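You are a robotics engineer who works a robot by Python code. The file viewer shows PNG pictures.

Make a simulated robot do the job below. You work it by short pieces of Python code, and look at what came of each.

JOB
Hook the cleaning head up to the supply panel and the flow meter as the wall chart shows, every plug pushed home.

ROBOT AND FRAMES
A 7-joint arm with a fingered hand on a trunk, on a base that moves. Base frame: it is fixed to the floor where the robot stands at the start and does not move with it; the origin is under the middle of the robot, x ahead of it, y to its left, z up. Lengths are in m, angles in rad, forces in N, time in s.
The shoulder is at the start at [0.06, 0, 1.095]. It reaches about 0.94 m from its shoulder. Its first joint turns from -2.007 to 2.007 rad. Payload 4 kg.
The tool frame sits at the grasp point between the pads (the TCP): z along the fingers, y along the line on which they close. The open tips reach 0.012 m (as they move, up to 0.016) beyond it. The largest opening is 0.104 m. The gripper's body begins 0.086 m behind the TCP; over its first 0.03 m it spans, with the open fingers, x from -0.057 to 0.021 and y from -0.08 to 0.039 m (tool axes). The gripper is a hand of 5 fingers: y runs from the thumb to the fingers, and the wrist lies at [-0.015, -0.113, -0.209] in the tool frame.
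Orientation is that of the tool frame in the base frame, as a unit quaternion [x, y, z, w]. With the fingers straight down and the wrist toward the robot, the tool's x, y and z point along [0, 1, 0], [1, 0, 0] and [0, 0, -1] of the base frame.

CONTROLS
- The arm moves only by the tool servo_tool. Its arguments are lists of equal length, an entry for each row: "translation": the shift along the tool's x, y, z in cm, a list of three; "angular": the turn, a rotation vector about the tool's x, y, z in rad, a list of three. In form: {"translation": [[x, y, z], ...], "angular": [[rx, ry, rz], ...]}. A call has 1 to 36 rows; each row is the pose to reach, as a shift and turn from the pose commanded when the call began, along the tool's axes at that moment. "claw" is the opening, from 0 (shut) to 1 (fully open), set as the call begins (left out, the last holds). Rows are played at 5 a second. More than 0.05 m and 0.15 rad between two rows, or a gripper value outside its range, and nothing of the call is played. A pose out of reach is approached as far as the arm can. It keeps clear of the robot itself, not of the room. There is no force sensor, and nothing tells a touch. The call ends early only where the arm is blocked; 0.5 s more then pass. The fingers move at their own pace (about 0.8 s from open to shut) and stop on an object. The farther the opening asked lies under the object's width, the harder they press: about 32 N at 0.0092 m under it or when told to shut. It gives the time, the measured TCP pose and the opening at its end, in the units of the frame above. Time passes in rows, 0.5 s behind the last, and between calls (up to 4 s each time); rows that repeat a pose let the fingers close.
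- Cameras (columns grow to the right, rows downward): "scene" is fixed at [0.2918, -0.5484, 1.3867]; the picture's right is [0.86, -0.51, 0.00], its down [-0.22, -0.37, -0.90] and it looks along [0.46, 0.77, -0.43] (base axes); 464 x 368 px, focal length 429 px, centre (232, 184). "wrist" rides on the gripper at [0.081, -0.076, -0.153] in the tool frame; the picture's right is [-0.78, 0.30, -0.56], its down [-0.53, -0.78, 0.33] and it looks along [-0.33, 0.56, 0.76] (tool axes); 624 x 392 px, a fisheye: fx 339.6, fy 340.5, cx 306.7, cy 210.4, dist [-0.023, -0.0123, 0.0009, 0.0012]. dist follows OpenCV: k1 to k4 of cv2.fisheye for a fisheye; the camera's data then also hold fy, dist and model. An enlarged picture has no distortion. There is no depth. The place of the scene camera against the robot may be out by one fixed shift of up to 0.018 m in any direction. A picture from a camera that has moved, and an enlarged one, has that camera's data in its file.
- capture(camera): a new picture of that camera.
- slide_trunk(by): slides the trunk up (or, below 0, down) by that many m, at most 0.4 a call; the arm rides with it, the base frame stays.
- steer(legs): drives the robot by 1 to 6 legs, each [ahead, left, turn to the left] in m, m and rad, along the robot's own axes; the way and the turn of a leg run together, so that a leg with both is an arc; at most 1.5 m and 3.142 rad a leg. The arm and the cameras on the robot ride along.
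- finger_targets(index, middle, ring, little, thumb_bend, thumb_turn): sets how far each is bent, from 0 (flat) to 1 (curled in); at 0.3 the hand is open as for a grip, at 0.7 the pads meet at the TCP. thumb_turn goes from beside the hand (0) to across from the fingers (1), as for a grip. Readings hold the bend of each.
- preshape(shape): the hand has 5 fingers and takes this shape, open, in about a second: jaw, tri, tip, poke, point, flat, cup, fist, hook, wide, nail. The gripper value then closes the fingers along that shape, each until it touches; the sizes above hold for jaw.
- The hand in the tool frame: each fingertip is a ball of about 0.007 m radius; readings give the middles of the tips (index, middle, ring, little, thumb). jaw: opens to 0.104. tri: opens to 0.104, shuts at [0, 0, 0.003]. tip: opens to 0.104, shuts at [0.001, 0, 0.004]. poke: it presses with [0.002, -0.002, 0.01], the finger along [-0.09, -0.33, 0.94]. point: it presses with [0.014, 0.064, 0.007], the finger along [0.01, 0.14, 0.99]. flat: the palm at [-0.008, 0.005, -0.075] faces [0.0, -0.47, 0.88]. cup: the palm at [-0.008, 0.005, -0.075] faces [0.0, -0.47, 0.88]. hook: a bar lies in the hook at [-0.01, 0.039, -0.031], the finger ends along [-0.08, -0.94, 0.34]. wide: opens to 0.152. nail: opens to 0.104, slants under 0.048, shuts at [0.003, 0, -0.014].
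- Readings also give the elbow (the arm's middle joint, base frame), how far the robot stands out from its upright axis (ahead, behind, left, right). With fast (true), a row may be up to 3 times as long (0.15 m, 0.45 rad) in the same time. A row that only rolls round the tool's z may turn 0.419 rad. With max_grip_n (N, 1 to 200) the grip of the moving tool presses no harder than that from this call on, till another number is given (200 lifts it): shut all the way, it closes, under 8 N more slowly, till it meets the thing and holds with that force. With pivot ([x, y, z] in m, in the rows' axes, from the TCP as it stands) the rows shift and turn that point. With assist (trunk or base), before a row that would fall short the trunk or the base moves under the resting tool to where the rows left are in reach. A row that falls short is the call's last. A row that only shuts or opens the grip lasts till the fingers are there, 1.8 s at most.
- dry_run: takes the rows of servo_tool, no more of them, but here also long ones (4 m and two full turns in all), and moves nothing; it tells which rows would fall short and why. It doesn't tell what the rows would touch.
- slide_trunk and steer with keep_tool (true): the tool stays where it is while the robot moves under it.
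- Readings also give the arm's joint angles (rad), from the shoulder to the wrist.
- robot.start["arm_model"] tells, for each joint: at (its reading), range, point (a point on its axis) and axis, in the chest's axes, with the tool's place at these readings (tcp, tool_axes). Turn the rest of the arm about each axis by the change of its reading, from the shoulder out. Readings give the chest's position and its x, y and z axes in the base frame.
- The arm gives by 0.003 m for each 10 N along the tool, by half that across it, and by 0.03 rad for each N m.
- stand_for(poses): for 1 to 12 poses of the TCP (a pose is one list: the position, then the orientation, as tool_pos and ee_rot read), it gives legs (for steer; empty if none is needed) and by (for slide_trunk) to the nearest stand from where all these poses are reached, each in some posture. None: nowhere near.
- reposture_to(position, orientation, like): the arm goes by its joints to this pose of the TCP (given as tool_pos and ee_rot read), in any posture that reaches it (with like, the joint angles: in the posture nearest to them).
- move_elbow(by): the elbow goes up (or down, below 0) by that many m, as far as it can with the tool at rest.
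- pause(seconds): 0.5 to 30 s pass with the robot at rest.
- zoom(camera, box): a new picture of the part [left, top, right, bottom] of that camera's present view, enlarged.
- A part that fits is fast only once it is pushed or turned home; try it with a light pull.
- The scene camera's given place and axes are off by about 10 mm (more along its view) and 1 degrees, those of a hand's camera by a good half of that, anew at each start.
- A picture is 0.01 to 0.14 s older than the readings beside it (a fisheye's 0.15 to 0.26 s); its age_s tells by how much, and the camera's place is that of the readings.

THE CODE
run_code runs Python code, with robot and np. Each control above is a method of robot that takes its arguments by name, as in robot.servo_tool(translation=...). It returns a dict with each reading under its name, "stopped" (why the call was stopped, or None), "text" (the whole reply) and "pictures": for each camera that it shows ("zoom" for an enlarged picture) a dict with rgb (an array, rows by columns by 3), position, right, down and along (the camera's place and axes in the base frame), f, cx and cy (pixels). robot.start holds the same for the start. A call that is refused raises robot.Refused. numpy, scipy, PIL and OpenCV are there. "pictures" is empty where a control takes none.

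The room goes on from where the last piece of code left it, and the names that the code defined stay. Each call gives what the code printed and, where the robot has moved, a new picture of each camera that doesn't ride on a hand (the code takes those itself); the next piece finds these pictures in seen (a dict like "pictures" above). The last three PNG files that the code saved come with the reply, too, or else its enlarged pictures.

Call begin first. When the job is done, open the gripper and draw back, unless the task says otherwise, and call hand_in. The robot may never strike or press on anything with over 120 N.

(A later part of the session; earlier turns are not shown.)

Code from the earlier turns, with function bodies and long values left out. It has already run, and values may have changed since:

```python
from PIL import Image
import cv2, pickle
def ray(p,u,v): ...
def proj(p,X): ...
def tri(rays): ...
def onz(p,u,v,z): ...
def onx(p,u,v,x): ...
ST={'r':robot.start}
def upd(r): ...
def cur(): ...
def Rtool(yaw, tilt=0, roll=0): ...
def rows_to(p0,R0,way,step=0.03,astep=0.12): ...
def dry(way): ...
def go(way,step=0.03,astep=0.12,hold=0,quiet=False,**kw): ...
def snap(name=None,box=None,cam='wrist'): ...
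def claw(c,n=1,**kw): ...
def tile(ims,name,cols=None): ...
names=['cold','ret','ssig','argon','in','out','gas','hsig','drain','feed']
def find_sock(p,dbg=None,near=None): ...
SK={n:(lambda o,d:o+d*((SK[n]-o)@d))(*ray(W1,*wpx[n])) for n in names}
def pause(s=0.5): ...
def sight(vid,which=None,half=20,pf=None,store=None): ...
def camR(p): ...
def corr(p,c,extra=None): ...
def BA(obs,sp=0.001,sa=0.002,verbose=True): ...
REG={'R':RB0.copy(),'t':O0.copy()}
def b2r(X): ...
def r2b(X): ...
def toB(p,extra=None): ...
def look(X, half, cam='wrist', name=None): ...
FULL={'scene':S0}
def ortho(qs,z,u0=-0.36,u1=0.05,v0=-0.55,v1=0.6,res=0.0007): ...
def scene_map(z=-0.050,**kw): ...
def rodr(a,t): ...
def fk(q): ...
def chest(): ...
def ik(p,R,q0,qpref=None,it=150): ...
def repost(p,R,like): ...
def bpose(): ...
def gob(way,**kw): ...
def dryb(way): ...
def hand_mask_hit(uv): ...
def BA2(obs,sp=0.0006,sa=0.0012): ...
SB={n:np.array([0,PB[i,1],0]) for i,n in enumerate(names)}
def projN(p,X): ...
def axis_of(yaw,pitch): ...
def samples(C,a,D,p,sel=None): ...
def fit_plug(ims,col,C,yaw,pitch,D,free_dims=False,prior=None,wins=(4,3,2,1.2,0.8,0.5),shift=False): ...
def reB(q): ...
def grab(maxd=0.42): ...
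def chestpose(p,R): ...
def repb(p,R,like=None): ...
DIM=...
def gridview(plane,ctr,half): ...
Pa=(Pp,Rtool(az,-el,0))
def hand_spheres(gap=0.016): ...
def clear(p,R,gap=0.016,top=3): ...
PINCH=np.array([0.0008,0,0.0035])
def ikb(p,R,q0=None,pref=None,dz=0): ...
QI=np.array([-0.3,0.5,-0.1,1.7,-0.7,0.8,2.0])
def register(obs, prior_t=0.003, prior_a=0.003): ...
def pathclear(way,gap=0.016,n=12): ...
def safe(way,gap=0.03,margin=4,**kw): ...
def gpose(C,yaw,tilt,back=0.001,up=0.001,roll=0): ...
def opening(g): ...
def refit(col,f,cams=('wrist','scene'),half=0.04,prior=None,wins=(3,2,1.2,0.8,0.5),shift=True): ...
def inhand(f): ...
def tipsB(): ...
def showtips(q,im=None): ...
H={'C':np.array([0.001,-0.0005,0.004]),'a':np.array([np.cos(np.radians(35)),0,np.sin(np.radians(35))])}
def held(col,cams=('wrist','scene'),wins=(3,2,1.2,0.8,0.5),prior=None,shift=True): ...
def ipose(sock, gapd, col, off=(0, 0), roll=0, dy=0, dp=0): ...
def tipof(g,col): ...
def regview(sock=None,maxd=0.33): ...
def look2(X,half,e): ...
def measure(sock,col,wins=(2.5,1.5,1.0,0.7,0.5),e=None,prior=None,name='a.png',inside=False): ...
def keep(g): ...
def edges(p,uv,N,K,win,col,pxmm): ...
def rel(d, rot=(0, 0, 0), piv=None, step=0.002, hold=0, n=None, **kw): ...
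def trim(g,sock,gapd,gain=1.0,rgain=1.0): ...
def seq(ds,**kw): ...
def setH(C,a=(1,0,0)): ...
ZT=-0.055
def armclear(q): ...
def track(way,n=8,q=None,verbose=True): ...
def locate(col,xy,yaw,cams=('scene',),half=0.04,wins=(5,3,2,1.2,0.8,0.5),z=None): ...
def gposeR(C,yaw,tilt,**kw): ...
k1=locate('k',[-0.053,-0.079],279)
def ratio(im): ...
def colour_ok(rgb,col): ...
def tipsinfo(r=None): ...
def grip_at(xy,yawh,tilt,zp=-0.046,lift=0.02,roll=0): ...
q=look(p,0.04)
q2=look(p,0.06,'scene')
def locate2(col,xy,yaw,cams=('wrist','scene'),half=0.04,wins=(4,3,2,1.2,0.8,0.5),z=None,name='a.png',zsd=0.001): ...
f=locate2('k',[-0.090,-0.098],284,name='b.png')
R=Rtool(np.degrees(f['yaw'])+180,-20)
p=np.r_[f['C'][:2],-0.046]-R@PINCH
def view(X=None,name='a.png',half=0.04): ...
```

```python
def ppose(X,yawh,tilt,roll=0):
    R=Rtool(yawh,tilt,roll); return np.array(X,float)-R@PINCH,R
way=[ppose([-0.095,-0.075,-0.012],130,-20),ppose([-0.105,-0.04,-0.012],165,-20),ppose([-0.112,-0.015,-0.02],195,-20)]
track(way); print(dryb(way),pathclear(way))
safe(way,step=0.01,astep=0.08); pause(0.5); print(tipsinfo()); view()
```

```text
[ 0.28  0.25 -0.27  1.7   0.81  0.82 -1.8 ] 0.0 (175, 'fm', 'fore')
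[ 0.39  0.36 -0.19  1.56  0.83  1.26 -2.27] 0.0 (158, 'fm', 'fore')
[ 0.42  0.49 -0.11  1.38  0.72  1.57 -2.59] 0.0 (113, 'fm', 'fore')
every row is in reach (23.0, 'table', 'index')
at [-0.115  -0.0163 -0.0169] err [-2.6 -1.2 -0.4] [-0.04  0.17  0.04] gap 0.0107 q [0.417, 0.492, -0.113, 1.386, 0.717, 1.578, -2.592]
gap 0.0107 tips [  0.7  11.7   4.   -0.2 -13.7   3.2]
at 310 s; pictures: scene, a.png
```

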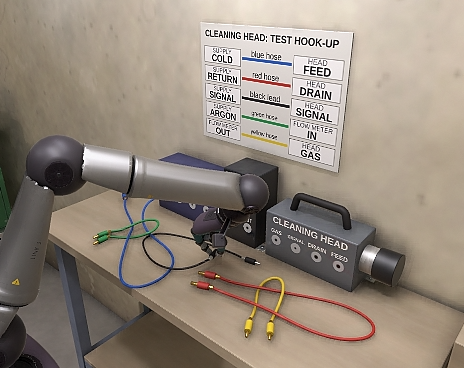

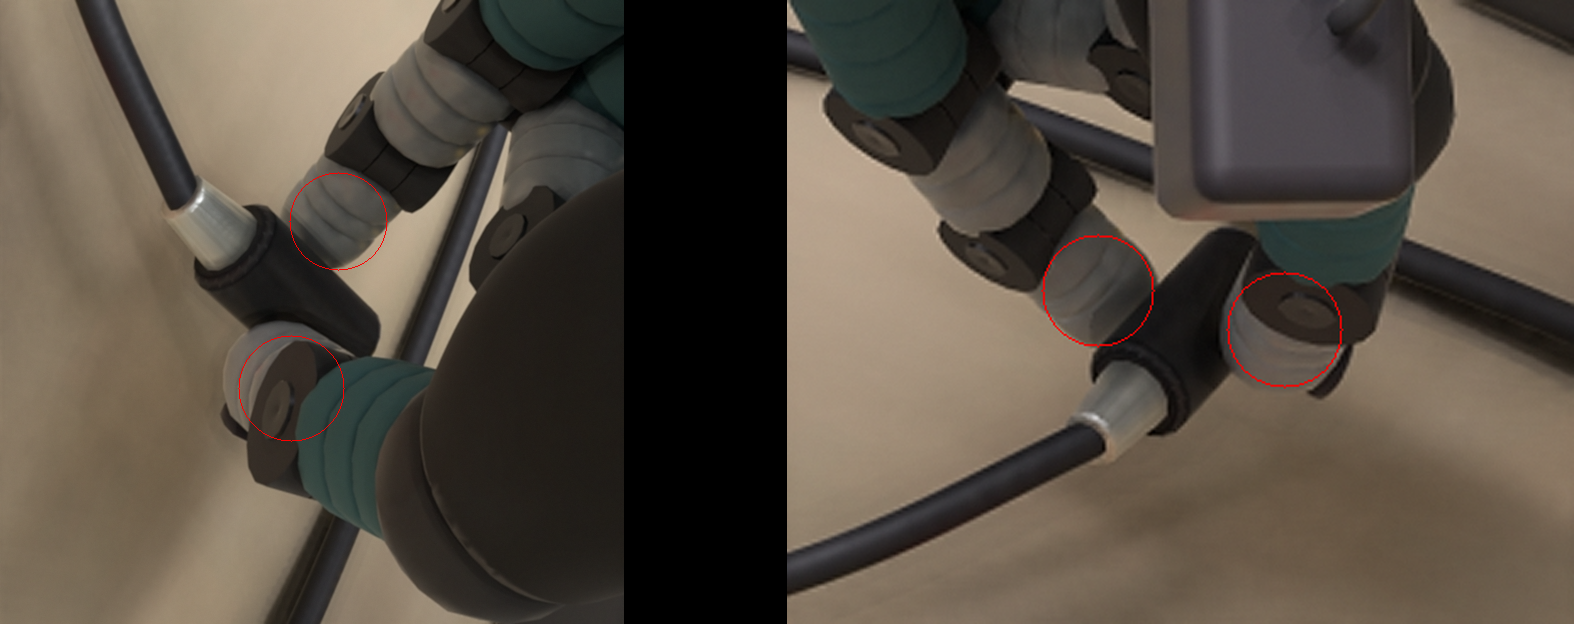

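```python
def putdown(open_to=0.028,up=0.08):
    p,R=bpose(); z=(p+R@PINCH)[2]; rel([0,0,-0.0435-z],step=0.006); claw(opening(open_to),3); rel([0,0,up],step=0.012)
putdown()
A=gposeR(k1['C'],279,20,back=0)
print(clear(*A,0.026,5)); 
for roll in (-5,-10,10): print(roll,clear(*gposeR(k1['C'],279,20,back=0,roll=roll),0.026,5))
safe([(np.array([-0.14,0.05,0.1]),Rtool(140,-20)),(np.array([-0.14,0.25,0.16]),Rtool(100,-20))],step=0.025)
Image.fromarray(scene_map()).save('b.png')
```

```text
moved [  0.7  -1.5 -23.4] asked [  0.   0. -23.] rot [ 0.  -0.  -0.2] gap 0.0107 [  0.7  11.7   4.   -0.2 -13.7   3.2]
moved [-0.7  0.5 81.6] asked [ 0.  0. 80.] rot [0. 0. 0.] gap 0.0272 [ -0.7  22.2   4.9   0.1 -22.5   2.4]
[(-0.2, 'table', 'index'), (1.3, 'table', 'thumb'), (9.4, 'fm', 'mid'), (10.1, 'fm', 'index'), (10.7, 'head', 'mid')]
-5 [(-0.5, 'table', 'thumb'), (1.6, 'table', 'index'), (12.9, 'fm', 'index'), (13.2, 'head', 'mid'), (16.3, 'fm', 'mid')]
-10 [(-2.3, 'table', 'thumb'), (3.4, 'table', 'index'), (15.9, 'fm', 'index'), (16.1, 'head', 'mid'), (21.5, 'tube', 'index')]
10 [(-4.0, 'fm', 'mid'), (-3.6, 'table', 'index'), (0.7, 'head', 'ring'), (1.1, 'fm', 'index'), (1.5, 'head', 'little')]
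at [-0.1398  0.2502  0.1588] err [ 0.2  0.2 -1.2] [ 0.03 -0.03  0.07] gap 0.0272 q [-0.045, 0.061, 0.525, 1.429, -0.579, 1.173, 0.36]
at 319 s; pictures: scene, b.png
```

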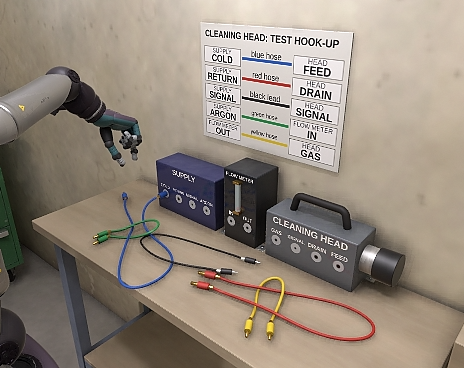

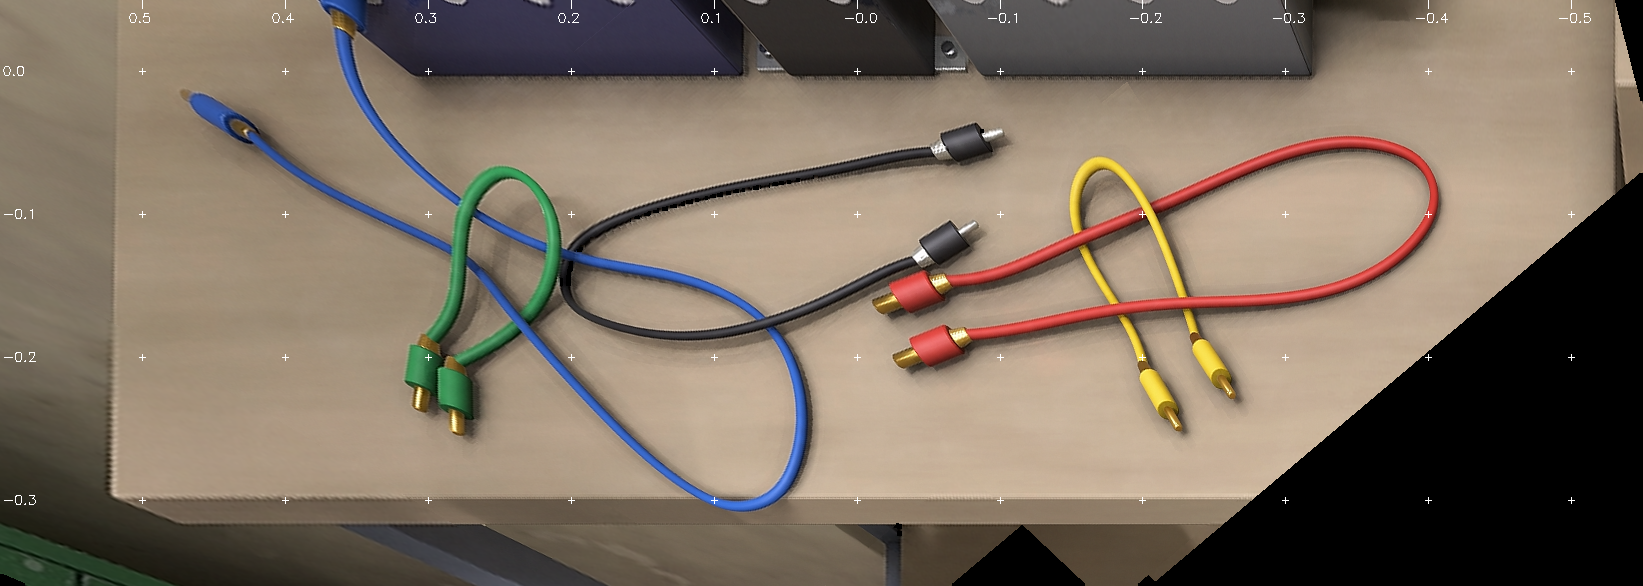

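```python
f=locate2('r',[-0.1956,-0.060],111,cams=('scene',),name='a.png')
for tl in (15,25,35):
    A=ppose(np.r_[f['C'][:2],-0.046],111,tl); 
    way=[(A[0]+[0,0,0.12],A[1]),A,ppose([-0.17,-0.12,0.06],80,tl),ppose([-0.12,-0.2,0.05],35,tl),ppose([-0.05,-0.225,0.0],0,tl)]
    print(tl); track(way); print(dryb(way))
    print('   alt',np.round(ikb(*A,QI,QI)[0],2),np.round(ikb(*A,np.array([1.0,0.8,0.9,1.8,-0.5,0.8,0.3]),np.array([1.0,0.8,0.9,1.8,-0.5,0.8,0.3]))[0],2))
```

```text
plug [-0.1948 -0.0591 -0.0466] [111.6  -0.2] [72] [-0. -0.]
15
[ 0.49  0.16 -0.26  1.56  0.74  1.38 -1.15] 0.0 (221, 'table', 'upper')
[ 0.51  0.27 -0.24  1.79  0.84  1.15 -1.41] 0.0 (154, 'table', 'fore')
[ 0.45  0.14 -0.33  1.63  0.69  1.04 -0.77] 0.0 (221, 'table', 'upper')
[ 0.2   0.24 -0.52  1.57  0.22  0.68  0.26] 0.0 (220, 'table', 'upper')
[-0.1   0.61 -0.83  1.34  0.    0.81  1.15] 0.0 (90, 'fm', 'fore')
every row is in reach
   alt [ 1.69  1.17  1.79  1.79 -0.76  1.09 -0.19] [ 1.73  0.97  1.64  1.79 -0.49  0.97 -0.38]
25
[ 0.57  0.25 -0.23  1.49  0.81  1.52 -1.11] 0.0 (220, 'table', 'upper')
[ 0.58  0.37 -0.21  1.71  0.88  1.3  -1.35] 0.0 (139, 'table', 'fore')
[ 0.55  0.21 -0.31  1.6   0.85  1.17 -0.81] 0.0 (221, 'table', 'upper')
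[ 0.32  0.21 -0.46  1.63  0.5   0.63  0.07] 0.0 (221, 'table', 'upper')
[-0.18  0.58 -0.93  1.49  0.15  0.59  1.12] 0.0 (115, 'fm', 'fore')
every row is in reach
   alt [ 1.66  1.22  1.74  1.71 -0.63  1.15 -0.22] [ 1.68  1.03  1.58  1.71 -0.38  1.06 -0.4 ]
35
[ 0.63  0.34 -0.19  1.44  0.88  1.64 -1.05] 0.0 (218, 'table', 'upper')
[ 0.64  0.47 -0.18  1.63  0.91  1.44 -1.29] 0.0 (118, 'table', 'fore')
[ 0.64  0.27 -0.29  1.58  0.97  1.29 -0.82] 0.0 (220, 'table', 'upper')
[ 0.45  0.21 -0.38  1.7   0.83  0.61 -0.17] 0.0 (214, 'table', 'fore')
[-0.25  0.56 -1.02  1.62  0.41  0.39  0.98] 0.0 (140, 'fm', 'fore')
every row is in reach
   alt [ 1.64  1.26  1.68  1.63 -0.51  1.21 -0.24] [ 1.64  1.1   1.53  1.63 -0.29  1.14 -0.4 ]
at 319 s; pictures: scene, a.png
```

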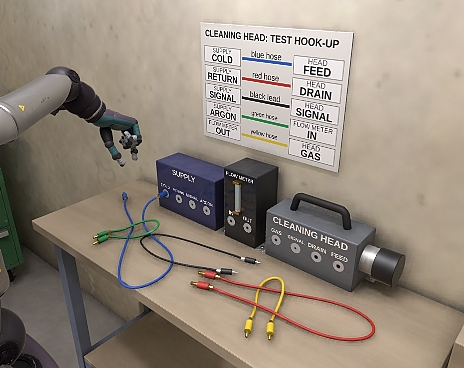

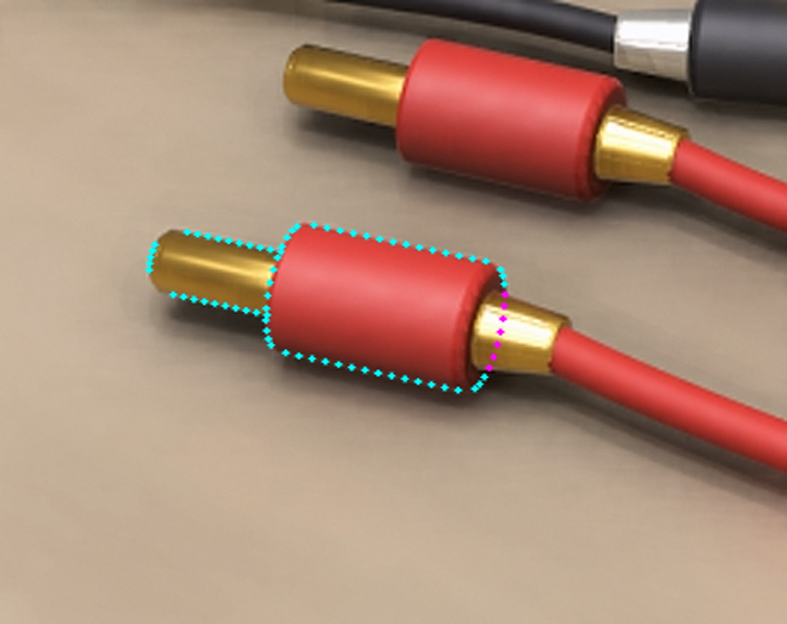

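```python
def hover(xy,yawh,tilt,h=0.02,via=None,gap=0.026,high=0.11):
    claw(opening(gap),2,max_grip_n=200)
    A=ppose(np.r_[xy,-0.046],yawh,tilt)
    safe((via or [])+[(A[0]+[0,0,high],A[1]),(A[0]+[0,0,h],A[1])],step=0.025); pause(0.6)
def grip(f,tilt,rev=False,back=0.001,force=7,lift=0.022,dyaw=0,zp=-0.046,roll=0):
    yaw=np.degrees(f['yaw']); xy=f['C'][:2]-back*axis_of(f['yaw'],0)[:2]
    p,R=ppose(np.r_[xy,zp],yaw+dyaw+(180 if rev else 0),-tilt if rev else tilt,roll)
    gob((p+[0,0,0.008],R),step=0.008); pause(0.5); d=p-bpose()[0]
    rel([d[0]*0.6,d[1]*0.6,-0.009+0.5*(d[2]+0.008)],n=3)
    claw(0,5,max_grip_n=force); print('closed',tipsinfo(),bpose()[0])
    p,R=bpose(); H['C'],H['a']=R.T@(np.r_[f['C'][:2],f['C'][2]]-p),R.T@f['a']
    if lift: rel([0,0,lift],step=0.006); pause(0.6); print('lifted',tipsinfo())
hover(f['C'][:2],111.5,20,gap=0.027)
f=locate2('r',f['C'][:2],111.5,cams=('wrist',),name='b.png')
grip(f,20); view()
```

```text
at [-0.1934 -0.0605 -0.0259] err [ 0.7  0.4 -2.9] [-0.11 -0.04 -0.24] gap 0.0267 q [0.518, 0.3, -0.255, 1.721, 0.846, 1.262, -1.347]
plug [-0.1958 -0.0592 -0.0466] [111.5  -0.1] [60] [ 0. -0.]
at [-0.1949 -0.065  -0.0336] err [-0.2 -3.   1.4] [0.41 0.06 0.22] gap 0.0267 q [0.532, 0.323, -0.253, 1.724, 0.859, 1.267, -1.379]
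moved [ 1.8  1.7 -6.6] asked [ 0.2  1.7 -9.7] rot [ 0.1 -0.1 -0. ] gap 0.0271 [  0.4  21.1   4.2   0.1 -22.5   2.4]
closed gap 0.0123 tips [  1.3  11.3   4.1   0.3 -15.3   3.6] [-0.193  -0.0632 -0.0408]
moved [-1.9  1.8 20.2] asked [ 0.  0. 22.] rot [ 0.1 -0.1 -0. ] gap 0.0118 [  2.   11.5   4.1   0.6 -14.8   3.3]
lifted gap 0.0118 tips [  2.   11.5   4.1   0.6 -14.8   3.3]
at 331 s; pictures: scene, b.png, a.png
```

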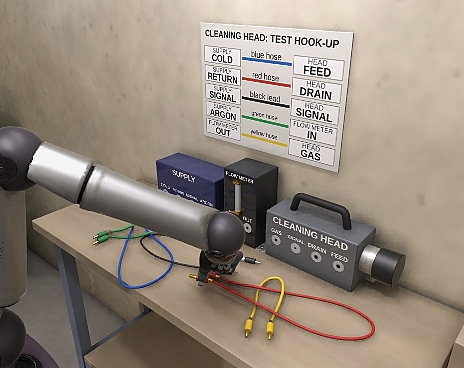

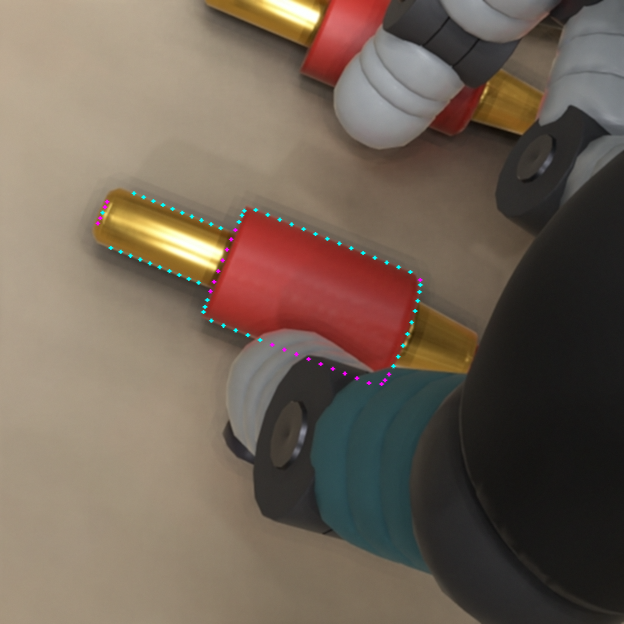

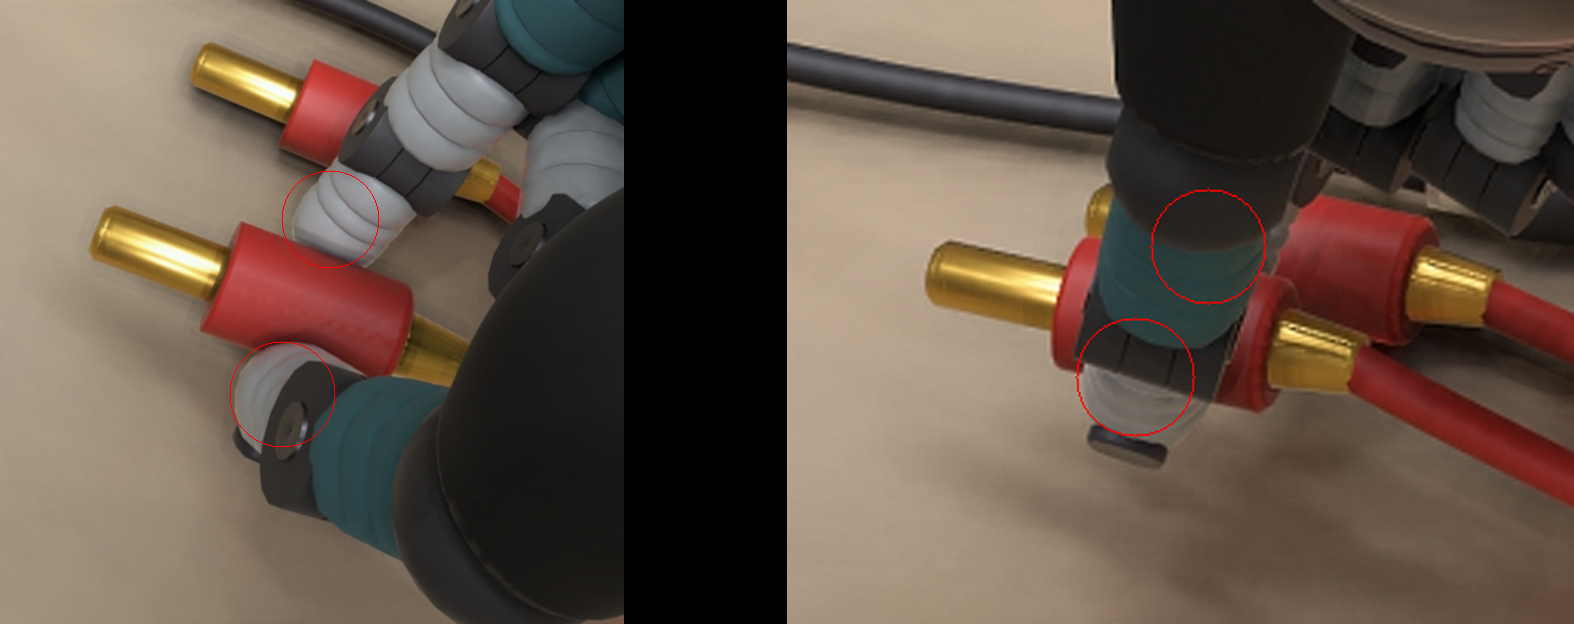

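```python
g=held('r'); keep(g)
way=[ppose([-0.19,-0.09,0.04],105,20),ppose([-0.16,-0.16,0.07],80,20),ppose([-0.115,-0.24,0.06],40,20),ppose([-0.08,-0.25,0.03],10,20),ipose('drain',0.025,'r')]
safe(way,step=0.012,astep=0.08,gap=0.016); pause(0.8); print(tipsinfo())
g=measure('drain','r',wins=(4,2.5,1.5,1,0.7,0.5)); keep(g)
```

```text
plug [-0.1968 -0.0596 -0.0263] yaw,pitch [114.1   2.6] [59, 47] sd [0.36 0.39 0.38] shift [-0.19 -0.32  0.25  0.31]
in hand [ 0.2 -0.9  6.2] tilt 17.7 side -2.4
at [-0.0583 -0.2266  0.007 ] err [-0.5 -0.7  1.2] [-0.03 -0.17  0.12] gap 0.0001 q [-0.218, 0.667, -1.052, 1.382, 0.209, 0.782, 1.065]
gap 0.0001 tips [ 1.8  3.5  3.5 -0.1 -9.4  3.7]
reg ['hsig', 'drain', 'feed'] [ 0.4   0.47  0.26  0.04 -0.39  0.07] 0.06
tip-socket mm [-22.18  -0.23  -0.97] yaw,pitch [-1.7 -1.4] [4, 0] sd [0.84 1.59 2.69] [5. 5.] | in hand [ 2.9 -2.2  8.4] 19.1 -0.7
at 340 s; pictures: scene, a.png
```

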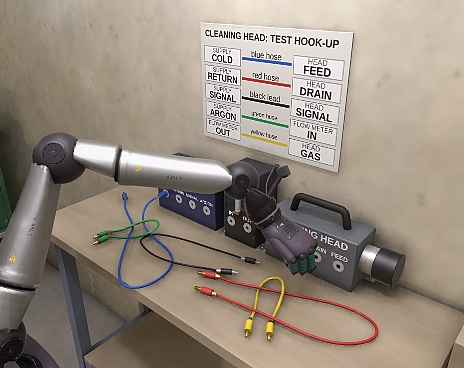

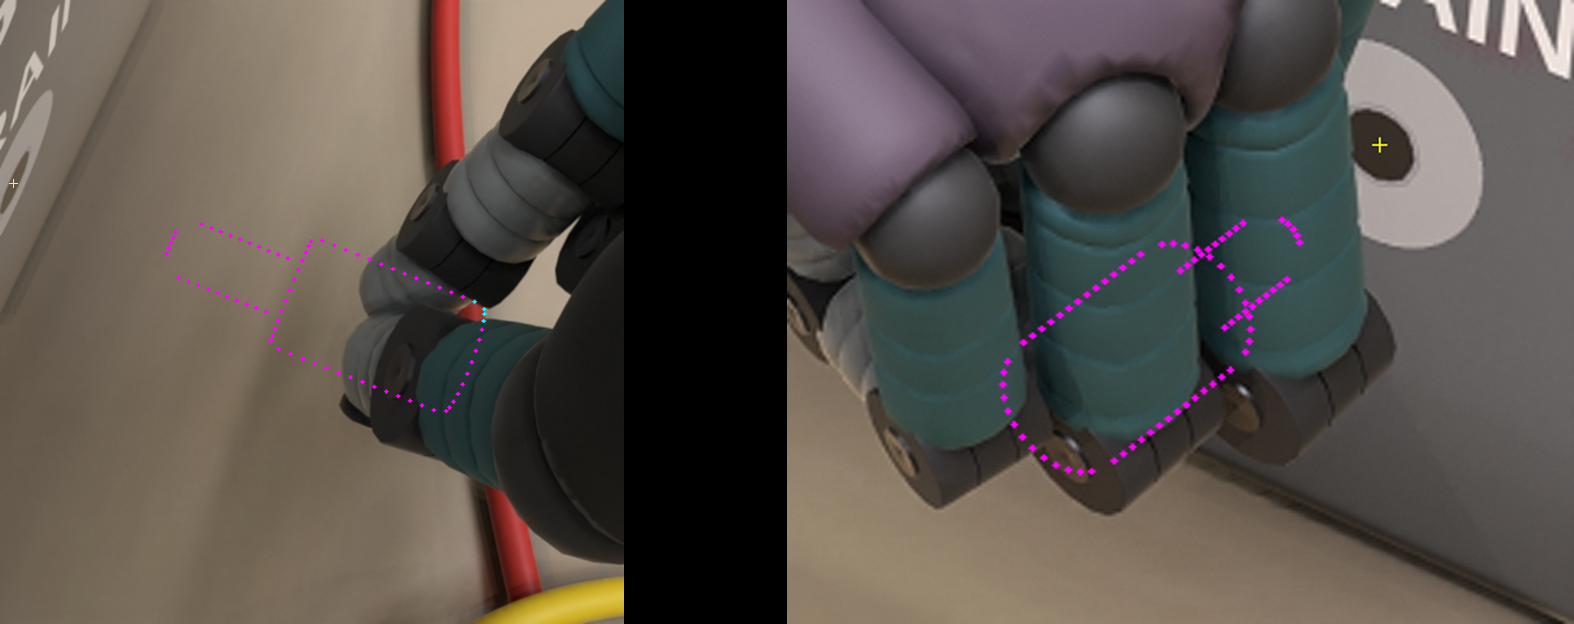

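```python
safe([(np.array([-0.12,-0.2,0.12]),Rtool(20,15)),(np.array([-0.16,0.1,0.17]),Rtool(80,10))],step=0.025)
upd(robot.preshape(shape='nail'))
for gp in (0.04,0.03,0.016):
    r=claw(opening(gp),3,max_grip_n=200); print(tipsinfo(),r['fingertips'][1])
gob(Pa,step=0.03); pause(0.6); a,qa,pa=gridview(('x',0.0),[0,0.0,-0.03],0.06); Image.fromarray(a).save('a.png')
Image.fromarray(scene_map()).save('b.png')
```

```text
at [-0.1585  0.0987  0.1717] err [ 1.5 -1.3  1.7] [-0.34 -0.05  0.05] gap 0.0001 q [-0.716, -0.18, -0.674, 1.573, -0.101, 1.042, 0.26]
gap 0.0414 tips [  1.3  26.5 -14.2   1.4 -28.2 -15.1] [-0.0083, -0.0044, -0.0476]
gap 0.0295 tips [  2.8  22.2 -13.9   1.3 -22.7 -15.4] [-0.0087, -0.0036, -0.0471]
gap 0.0162 tips [  3.5  15.  -14.2   2.4 -15.8 -14.9] [-0.0088, -0.0042, -0.0465]
at [-0.2035  0.2491  0.2671] err [-3.5 -0.9 -2.9] [ 0.28 -0.11  0.27] gap 0.0162 q [-0.852, 0.18, -0.229, 0.953, -0.661, 1.855, 0.86]
at 356 s; pictures: scene, a.png, b.png
```

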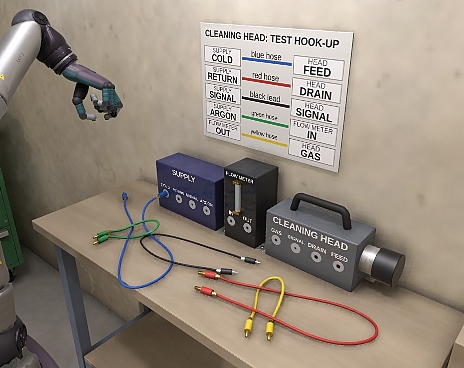

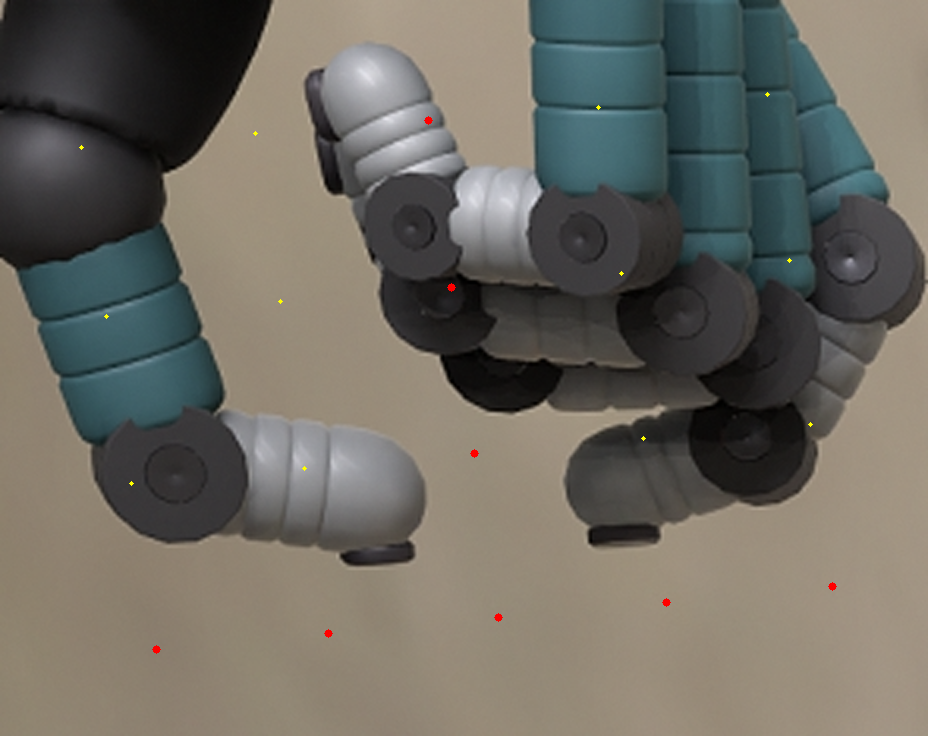

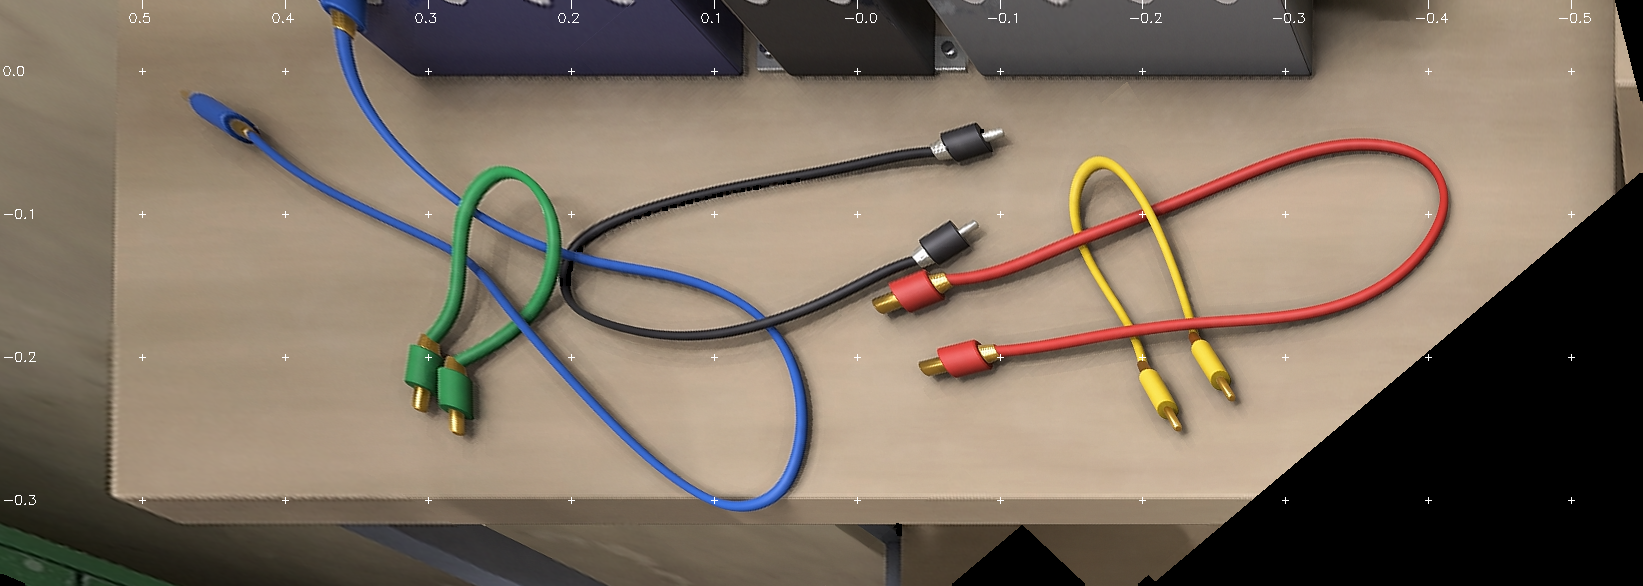

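```python
PT=np.array([0.0008,0,0.0035]); PN=np.array([0.0028,-0.0003,-0.0146]); MODE={'shape':'nail'}
_hs=hand_spheres
def hand_spheres(gap=0.016):
    S,Nn=_hs(gap)
    if MODE['shape']=='nail':
        o=(gap-0.016)/2; keepm=np.ones(len(Nn),bool); idx=[i for i,n in enumerate(Nn) if n=='index'][:21]+[i for i,n in enumerate(Nn) if n=='thumb'][:14]; keepm[idx]=False
        S=list(S[keepm]); Nn=[n for n,k in zip(Nn,keepm) if k]
        ch={'index':[((0.003,0.015+o,-0.0143),.007),((0.004,0.033+o,-0.018),.008),((0.007,0.047+o*.7,-0.038),.0085),((0.012,0.038,-0.076),.0095)],'thumb':[((0.002,-0.016-o,-0.015),.007),((0.002,-0.036-o,-0.02),.009),((0.005,-0.041-o*.5,-0.058),.012)]}
        for n,c in ch.items():
            for (a,ra),(b,rb) in zip(c[:-1],c[1:]):
                for s in np.linspace(0,1,7): S.append(np.r_[np.array(a)*(1-s)+np.array(b)*s,ra*(1-s)+rb*s]);Nn.append(n)
        S=np.array(S)
    return S,Nn
def shape(s):
    global PINCH
    if ST['r']['shape']!=s: upd(robot.preshape(shape=s))
    MODE['shape']=s; PINCH=PN if s=='nail' else PT
shape('nail')
f=locate2('r',[-0.2,-0.075],103,cams=('scene',),name=None)
hover(f['C'][:2],np.degrees(f['yaw']),10,gap=0.026,via=[(np.array([-0.2,0.05,0.15]),Rtool(85,5))])
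f=locate2('r',f['C'][:2],np.degrees(f['yaw']),cams=('wrist',),name='b.png')
```

```text
plug [-0.2038 -0.0784 -0.0466] [103.8  -0.1] [70] [-0. -0.]
at [-0.2037 -0.0781 -0.0405] err [-0.2  0.4  0.4] [ 0.03  0.11 -0.22] gap 0.0259 q [-1.557, -0.305, -2.147, 1.868, 0.454, 0.846, -1.093]
plug [-0.2051 -0.0792 -0.0466] [104.   -0.1] [59] [ 0. -0.]
at 365 s; pictures: scene, b.png
```

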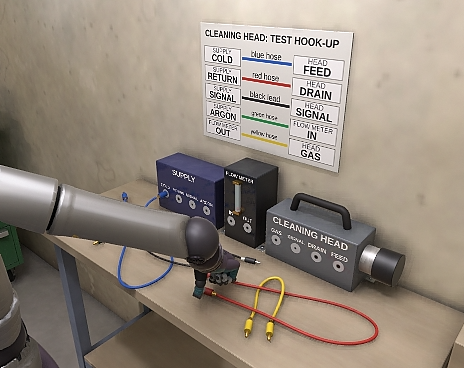

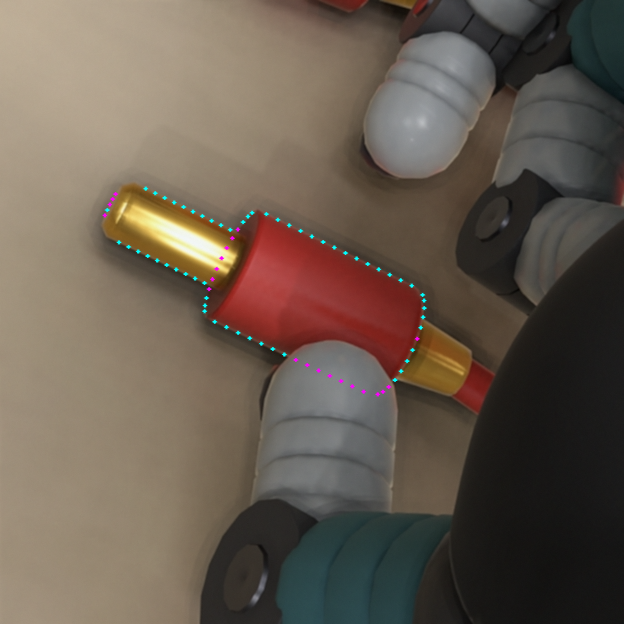

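```python
A=ppose(np.r_[f['C'][:2],0.12],104,10); gob(A,step=0.02)
QR2=np.array([0.52,0.32,-0.25,1.72,0.85,1.26,-1.36])
print(ikb(*A,QR2,QR2))
repb(*A,like=ikb(*A,QR2,QR2)[0])
hover(f['C'][:2],104,10,gap=0.026)
f=locate2('r',f['C'][:2],np.degrees(f['yaw']),cams=('wrist',),name=None)
grip(f,10,back=0.002,force=8,zp=-0.047,lift=0.03)
g=held('r'); keep(g); pause(3); g=held('r'); print(tipsinfo()); view()
```

```text
at [-0.2043 -0.0804  0.1084] err [ 0.5 -1.   3.3] [-0.04 -0.    0.03] gap 0.0259 q [-1.497, -0.126, -2.142, 1.553, 0.518, 1.255, -0.951]
(array([ 0.493 ,  0.0708, -0.2597,  1.565 ,  0.6634,  1.3108, -1.0509]), np.float64(5.198603471792846e-05), np.float64(0.38497904870306787))
repost None [0.6326, 0.1127, 0.9391] [0.492, 0.075, -0.267, 1.559, 0.665, 1.316, -1.058]
at [-0.2045 -0.0804 -0.0428] err [ 0.3 -1.  -1.9] [-0.04 -0.01  0.13] gap 0.0259 q [0.518, 0.199, -0.255, 1.866, 0.826, 1.012, -1.384]
plug [-0.2051 -0.0775 -0.0466] [103.8  -0.1] [58] [ 0. -0.]
at [-0.2059 -0.0776 -0.0523] err [-1.6  1.9  1.6] [0.3  0.32 0.15] gap 0.0259 q [0.518, 0.213, -0.251, 1.878, 0.836, 0.998, -1.398]
moved [ 1.9 -2.2 -6.7] asked [ 0.9 -1.5 -9.6] rot [0.1 0.1 0. ] gap 0.0259 [  1.7  19.9 -13.6   2.1 -21.  -14.4]
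closed gap 0.0104 tips [  2.3  11.8 -13.9   2.8 -13.7 -14.4] [-0.2034 -0.0809 -0.0607]
moved [-0.9  2.3 28.9] asked [ 0.  0. 30.] rot [-0.2  0.   0. ] gap 0.0102 [  3.3  12.3 -13.5   2.8 -13.7 -14.4]
lifted gap 0.0102 tips [  3.3  12.3 -13.5   2.8 -13.7 -14.4]
plug [-0.2033 -0.0771 -0.0194] yaw,pitch [104.4   0.5] [62, 22] sd [0.34 0.4  0.33] shift [-0.67 -0.75  0.94  0.74]
in hand [  3.4   1.1 -11.8] tilt 9.9 side -0.4
plug [-0.2033 -0.0771 -0.0195] yaw,pitch [104.5   0.5] [62, 22] sd [0.34 0.4  0.32] shift [-0.61 -0.74  0.9   0.75]
in hand [  3.3   1.2 -11.7] tilt 9.8 side -0.5
gap 0.0102 tips [  3.3  12.3 -13.5   2.8 -13.7 -14.4]
at 384 s; pictures: scene, a.png
```

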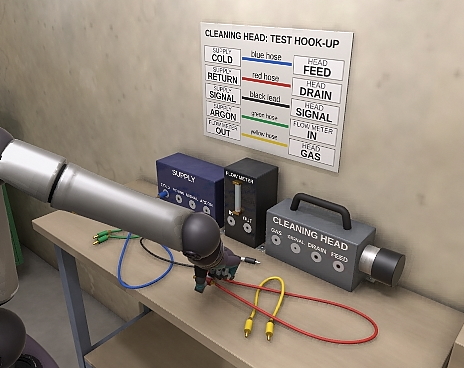

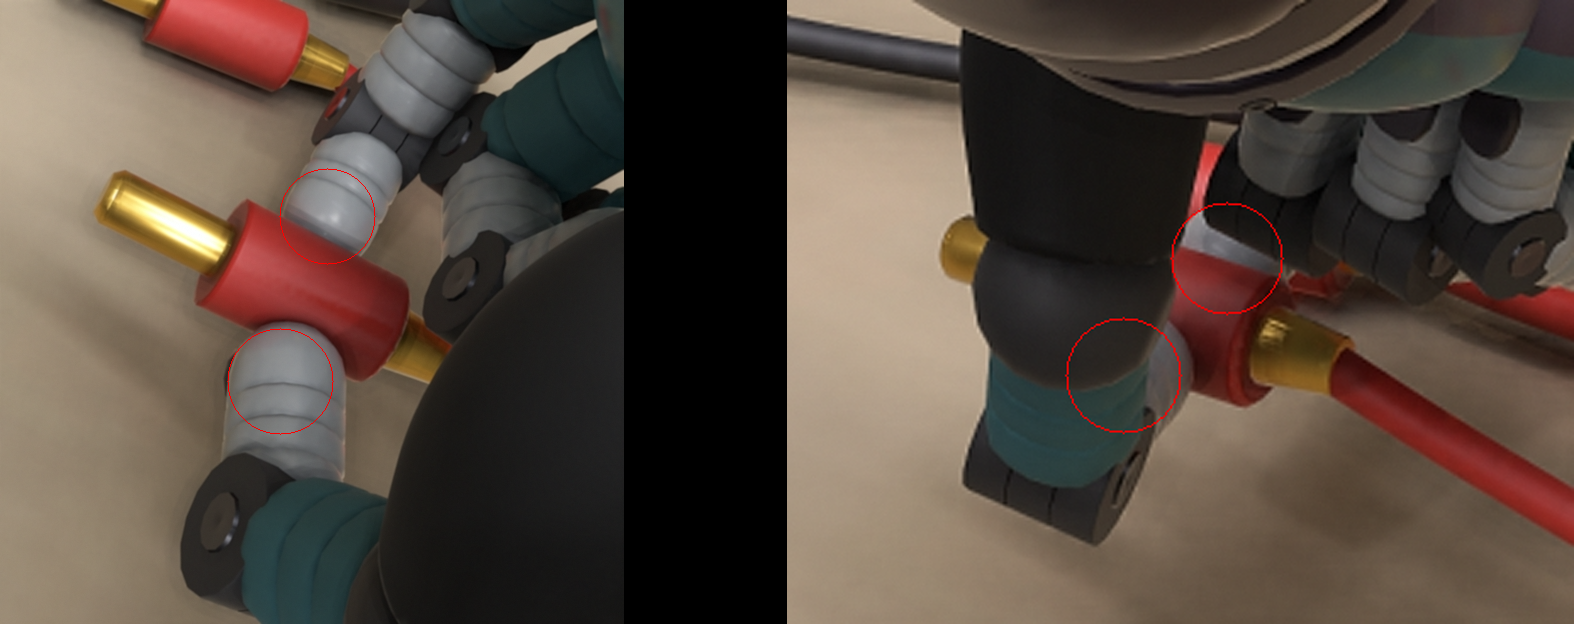

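```python
def intool(col,wins=(3,2,1.2,0.8,0.5),upd_=False):
    FULL['wrist']=snap(); p,R=bpose(); a=R@H['a']; C=p+R@H['C']; q=look(C+0.005*a,0.04)
    if col=='k': q['nopin']=True
    g=fit_plug([q],col,C,np.arctan2(a[1],a[0]),np.arcsin(a[2]),DIM[col],prior=[0.002]*3+[0.1,0.1],wins=wins); c,a=inhand(g)
    print('  intool',np.round(c*1000,1),'tilt',round(np.degrees(np.arctan2(a[2],a[0])),1),'side',round(np.degrees(np.arcsin(a[1])),1),g['n'],tipsinfo())
    g['hC'],g['ha']=c,a; g['ok']=g['n'][0]>22 and ST['r']['finger_gap']>0.002
    if upd_ and g['ok']: keep(g)
    return g
def carry(way,col,step=0.01,astep=0.07,name='c.png'):
    ovs=[]; ok=True
    for w in way:
        safe(w,step=step,astep=astep,gap=0.016,quiet=True); pause(0.5); g=intool(col,upd_=True); ovs.append(cv2.resize(g['ov'][0],(400,400),interpolation=cv2.INTER_AREA))
        if not g['ok']: print('LOST?'); ok=False; break
    print('q',ST['r']['joint angles'])
    if name: tile(ovs,name,4)
    return ok
intool('r'); claw(0,4,max_grip_n=15); pause(0.5); intool('r',upd_=True)
way=[ppose([-0.2,-0.09,0.01],104,10),ppose([-0.19,-0.11,0.04],100,10),ppose([-0.16,-0.17,0.065],78,10),ppose([-0.115,-0.24,0.06],40,10)]
carry(way,'r')
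```

```text
intool [  2.3   0.9 -11.5] tilt 8.2 side -1.3 [62] gap 0.0102 tips [  3.3  12.3 -13.5   2.8 -13.7 -14.4]
  intool [  2.4   0.9 -12.1] tilt 7.8 side -1.4 [62] gap 0.0102 tips [  3.   10.9 -13.8   2.8 -13.7 -14.4]
  intool [  2.4  -0.3 -13.3] tilt 7.0 side -1.1 [64] gap 0.0102 tips [  3.   10.9 -13.8   2.8 -13.7 -14.4]
  intool [  2.9   0.5 -13.5] tilt 9.3 side 0.2 [47] gap 0.0102 tips [  3.   10.9 -13.8   2.8 -13.7 -14.4]
  intool [  4.4   0.8 -11.6] tilt 5.7 side -1.5 [58] gap 0.0102 tips [  3.   10.9 -13.8   2.8 -13.7 -14.4]
  intool [  3.3   0.2 -11. ] tilt 5.2 side -1.9 [60] gap 0.0101 tips [  3.   10.9 -13.8   2.8 -13.7 -14.4]
q [0.262, 0.354, -0.546, 1.442, 0.346, 0.745, 0.03]
at 394 s; pictures: scene, c.png
```

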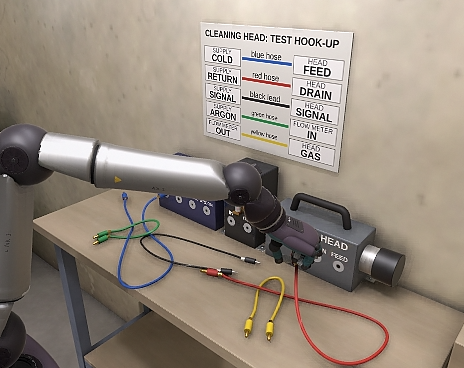

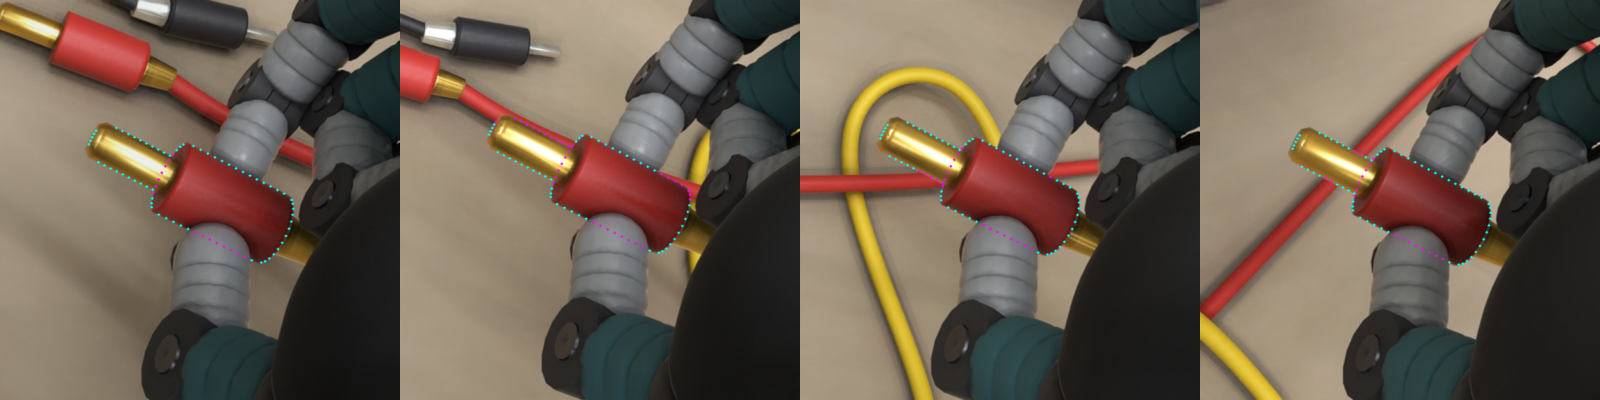

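```python
g=measure('drain','r',name='b.png'); 
P1=ipose('drain',0.025,'r'); print(clear(*ipose('drain',-0.011,'r'),0.016,5))
carry([ppose([-0.085,-0.24,0.03],15,6),P1],'r',name=None)
g=measure('drain','r')
```

```text
reg ['gas', 'hsig', 'drain', 'feed'] [-0.27  0.26  0.11  0.07  0.12 -0.74] 0.06
tip-socket mm [-89.05   8.1   62.09] yaw,pitch [42.9  6.9] [61, 9] sd [0.04 0.09 0.16] [0.4 0.7] | in hand [  3.7  -0.7 -11.9] 3.2 -2.8
[(6.4, 'head', 'thumb'), (9.1, 'head', 'index'), (11.7, 'handle', 'cam'), (27.2, 'head', 'mid'), (35.3, 'handle', 'thumb')]
  intool [  3.5   0.9 -11.4] tilt 4.8 side -2.3 [59] gap 0.0093 tips [  3.   11.2 -13.    3.  -12.4 -16.1]
  intool [  4.1   0.6 -11.6] tilt 7.2 side -0.4 [56] gap 0.0089 tips [  3.   11.2 -13.    3.2 -14.1 -14.5]
q [-0.124, 0.737, -0.932, 1.223, 0.068, 0.997, 1.073]
no socket seen
tip-socket mm [-24.37   1.61  -0.5 ] yaw,pitch [-1.9 -2.7] [58, 0] sd [0.11 0.15 0.27] [0.7 1.4] | in hand [  4.    0.6 -11.7] 7.9 -0.1
at 399 s; pictures: scene, b.png, a.png
```

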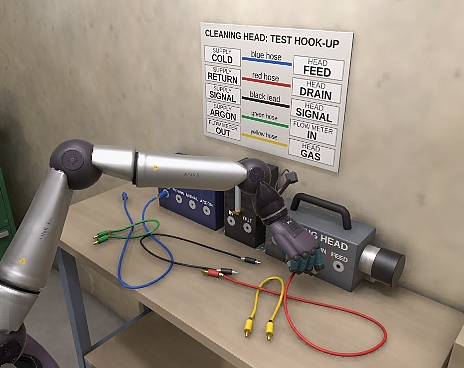

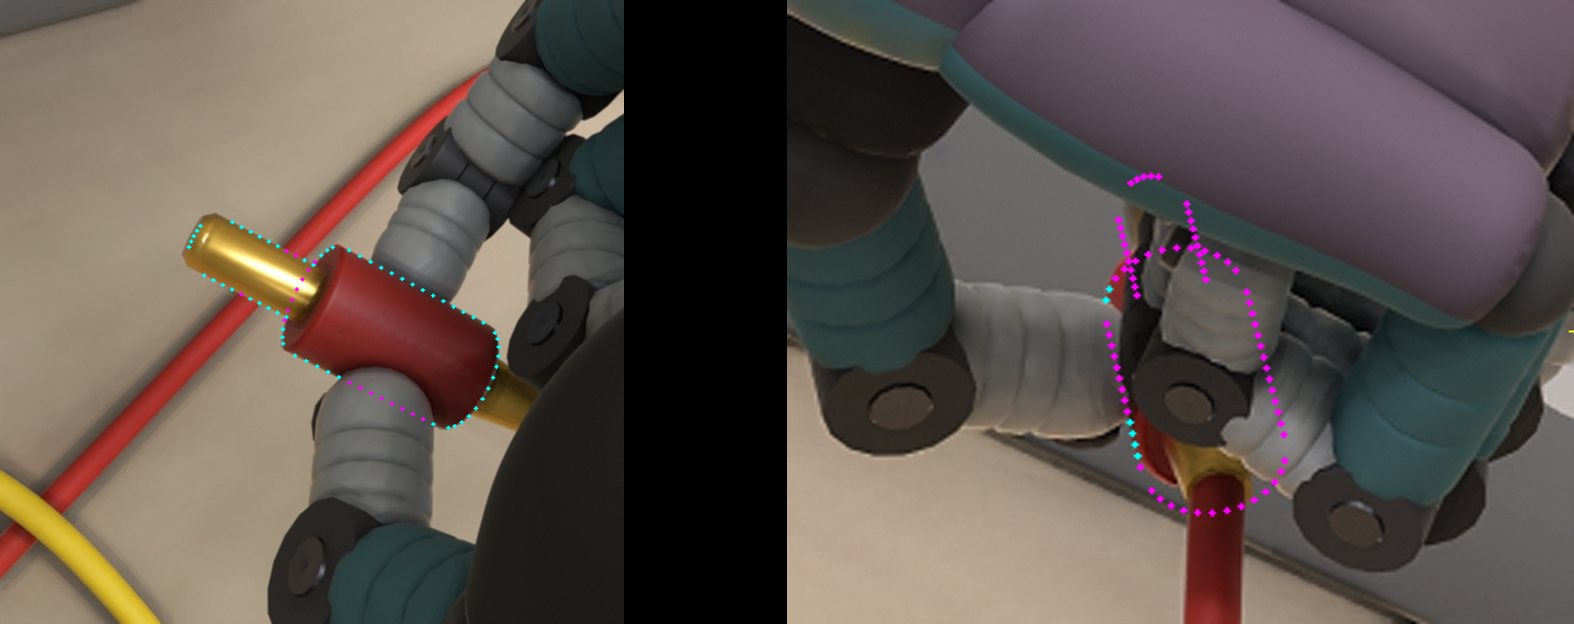

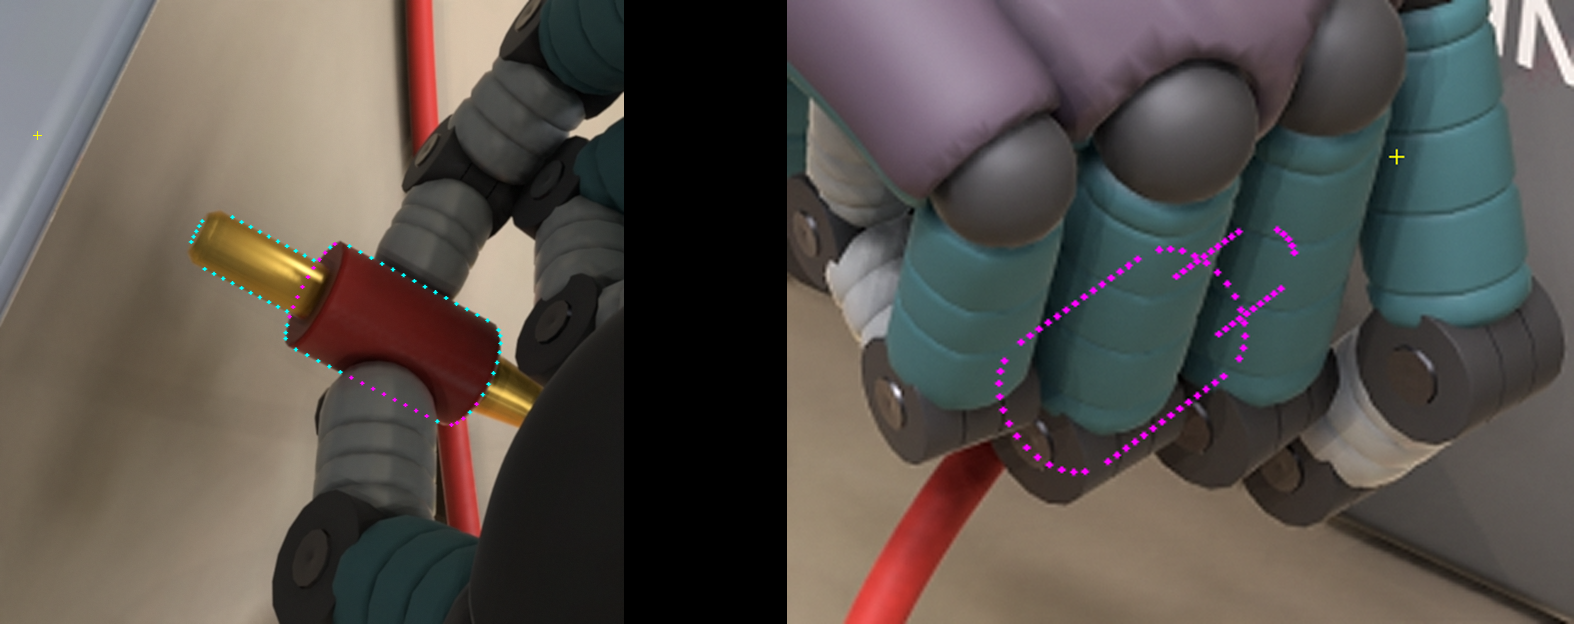

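```python
REG['t']=REG['t']-np.array([0.0002,0.00045,0]); 
for n in names: SK[n]=b2r(SB[n])
def intool2(col,name=None,half=0.029):
    FULL['wrist']=snap(); p,R=bpose(); a=R@H['a']; C=p+R@H['C']; ims=[look(C+0.007*a,half) for i in range(2)]
    g=fit_plug(ims,col,C,np.arctan2(a[1],a[0]),np.arcsin(a[2]),DIM[col],prior=[0.001]*3+[0.05,0.05],wins=(2,1.2,0.8,0.5,0.35)); c,a=inhand(g)
    t=c+a*(DIM[col][1]/2+DIM[col][3])
    print('  intool',np.round(c*1000,1),'tilt',round(np.degrees(np.arctan2(a[2],a[0])),1),'side',round(np.degrees(np.arcsin(a[1])),1),'tip',np.round(t*1000,1),g['n'])
    g['hC'],g['ha']=c,a
    if name: Image.fromarray(g['ov'][0]).save(name)
    return g
g=intool2('r','b.png'); keep(g)
g=intool2('r')
gob(ipose('drain',0.016,'r'),step=0.005,astep=0.03); pause(0.5); g=intool2('r','a.png')
```

```text
intool [  4.2   0.4 -12. ] tilt 7.5 side -0.3 tip [34.7  0.3 -8. ] [55, 57]
  intool [  4.2   0.4 -12. ] tilt 7.3 side -0.4 tip [34.7  0.2 -8.1] [58, 57]
at [-0.0491 -0.2265 -0.0101] err [ 0.2 -1.8  2.4] [0.11 0.06 0.15] gap 0.0089 q [-0.108, 0.728, -0.915, 1.23, 0.087, 0.948, 1.056]
  intool [  4.1  -0.5 -12.7] tilt 6.3 side -0.8 tip [34.7 -0.9 -9.3] [55, 55]
at 400 s; pictures: scene, b.png, a.png
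```

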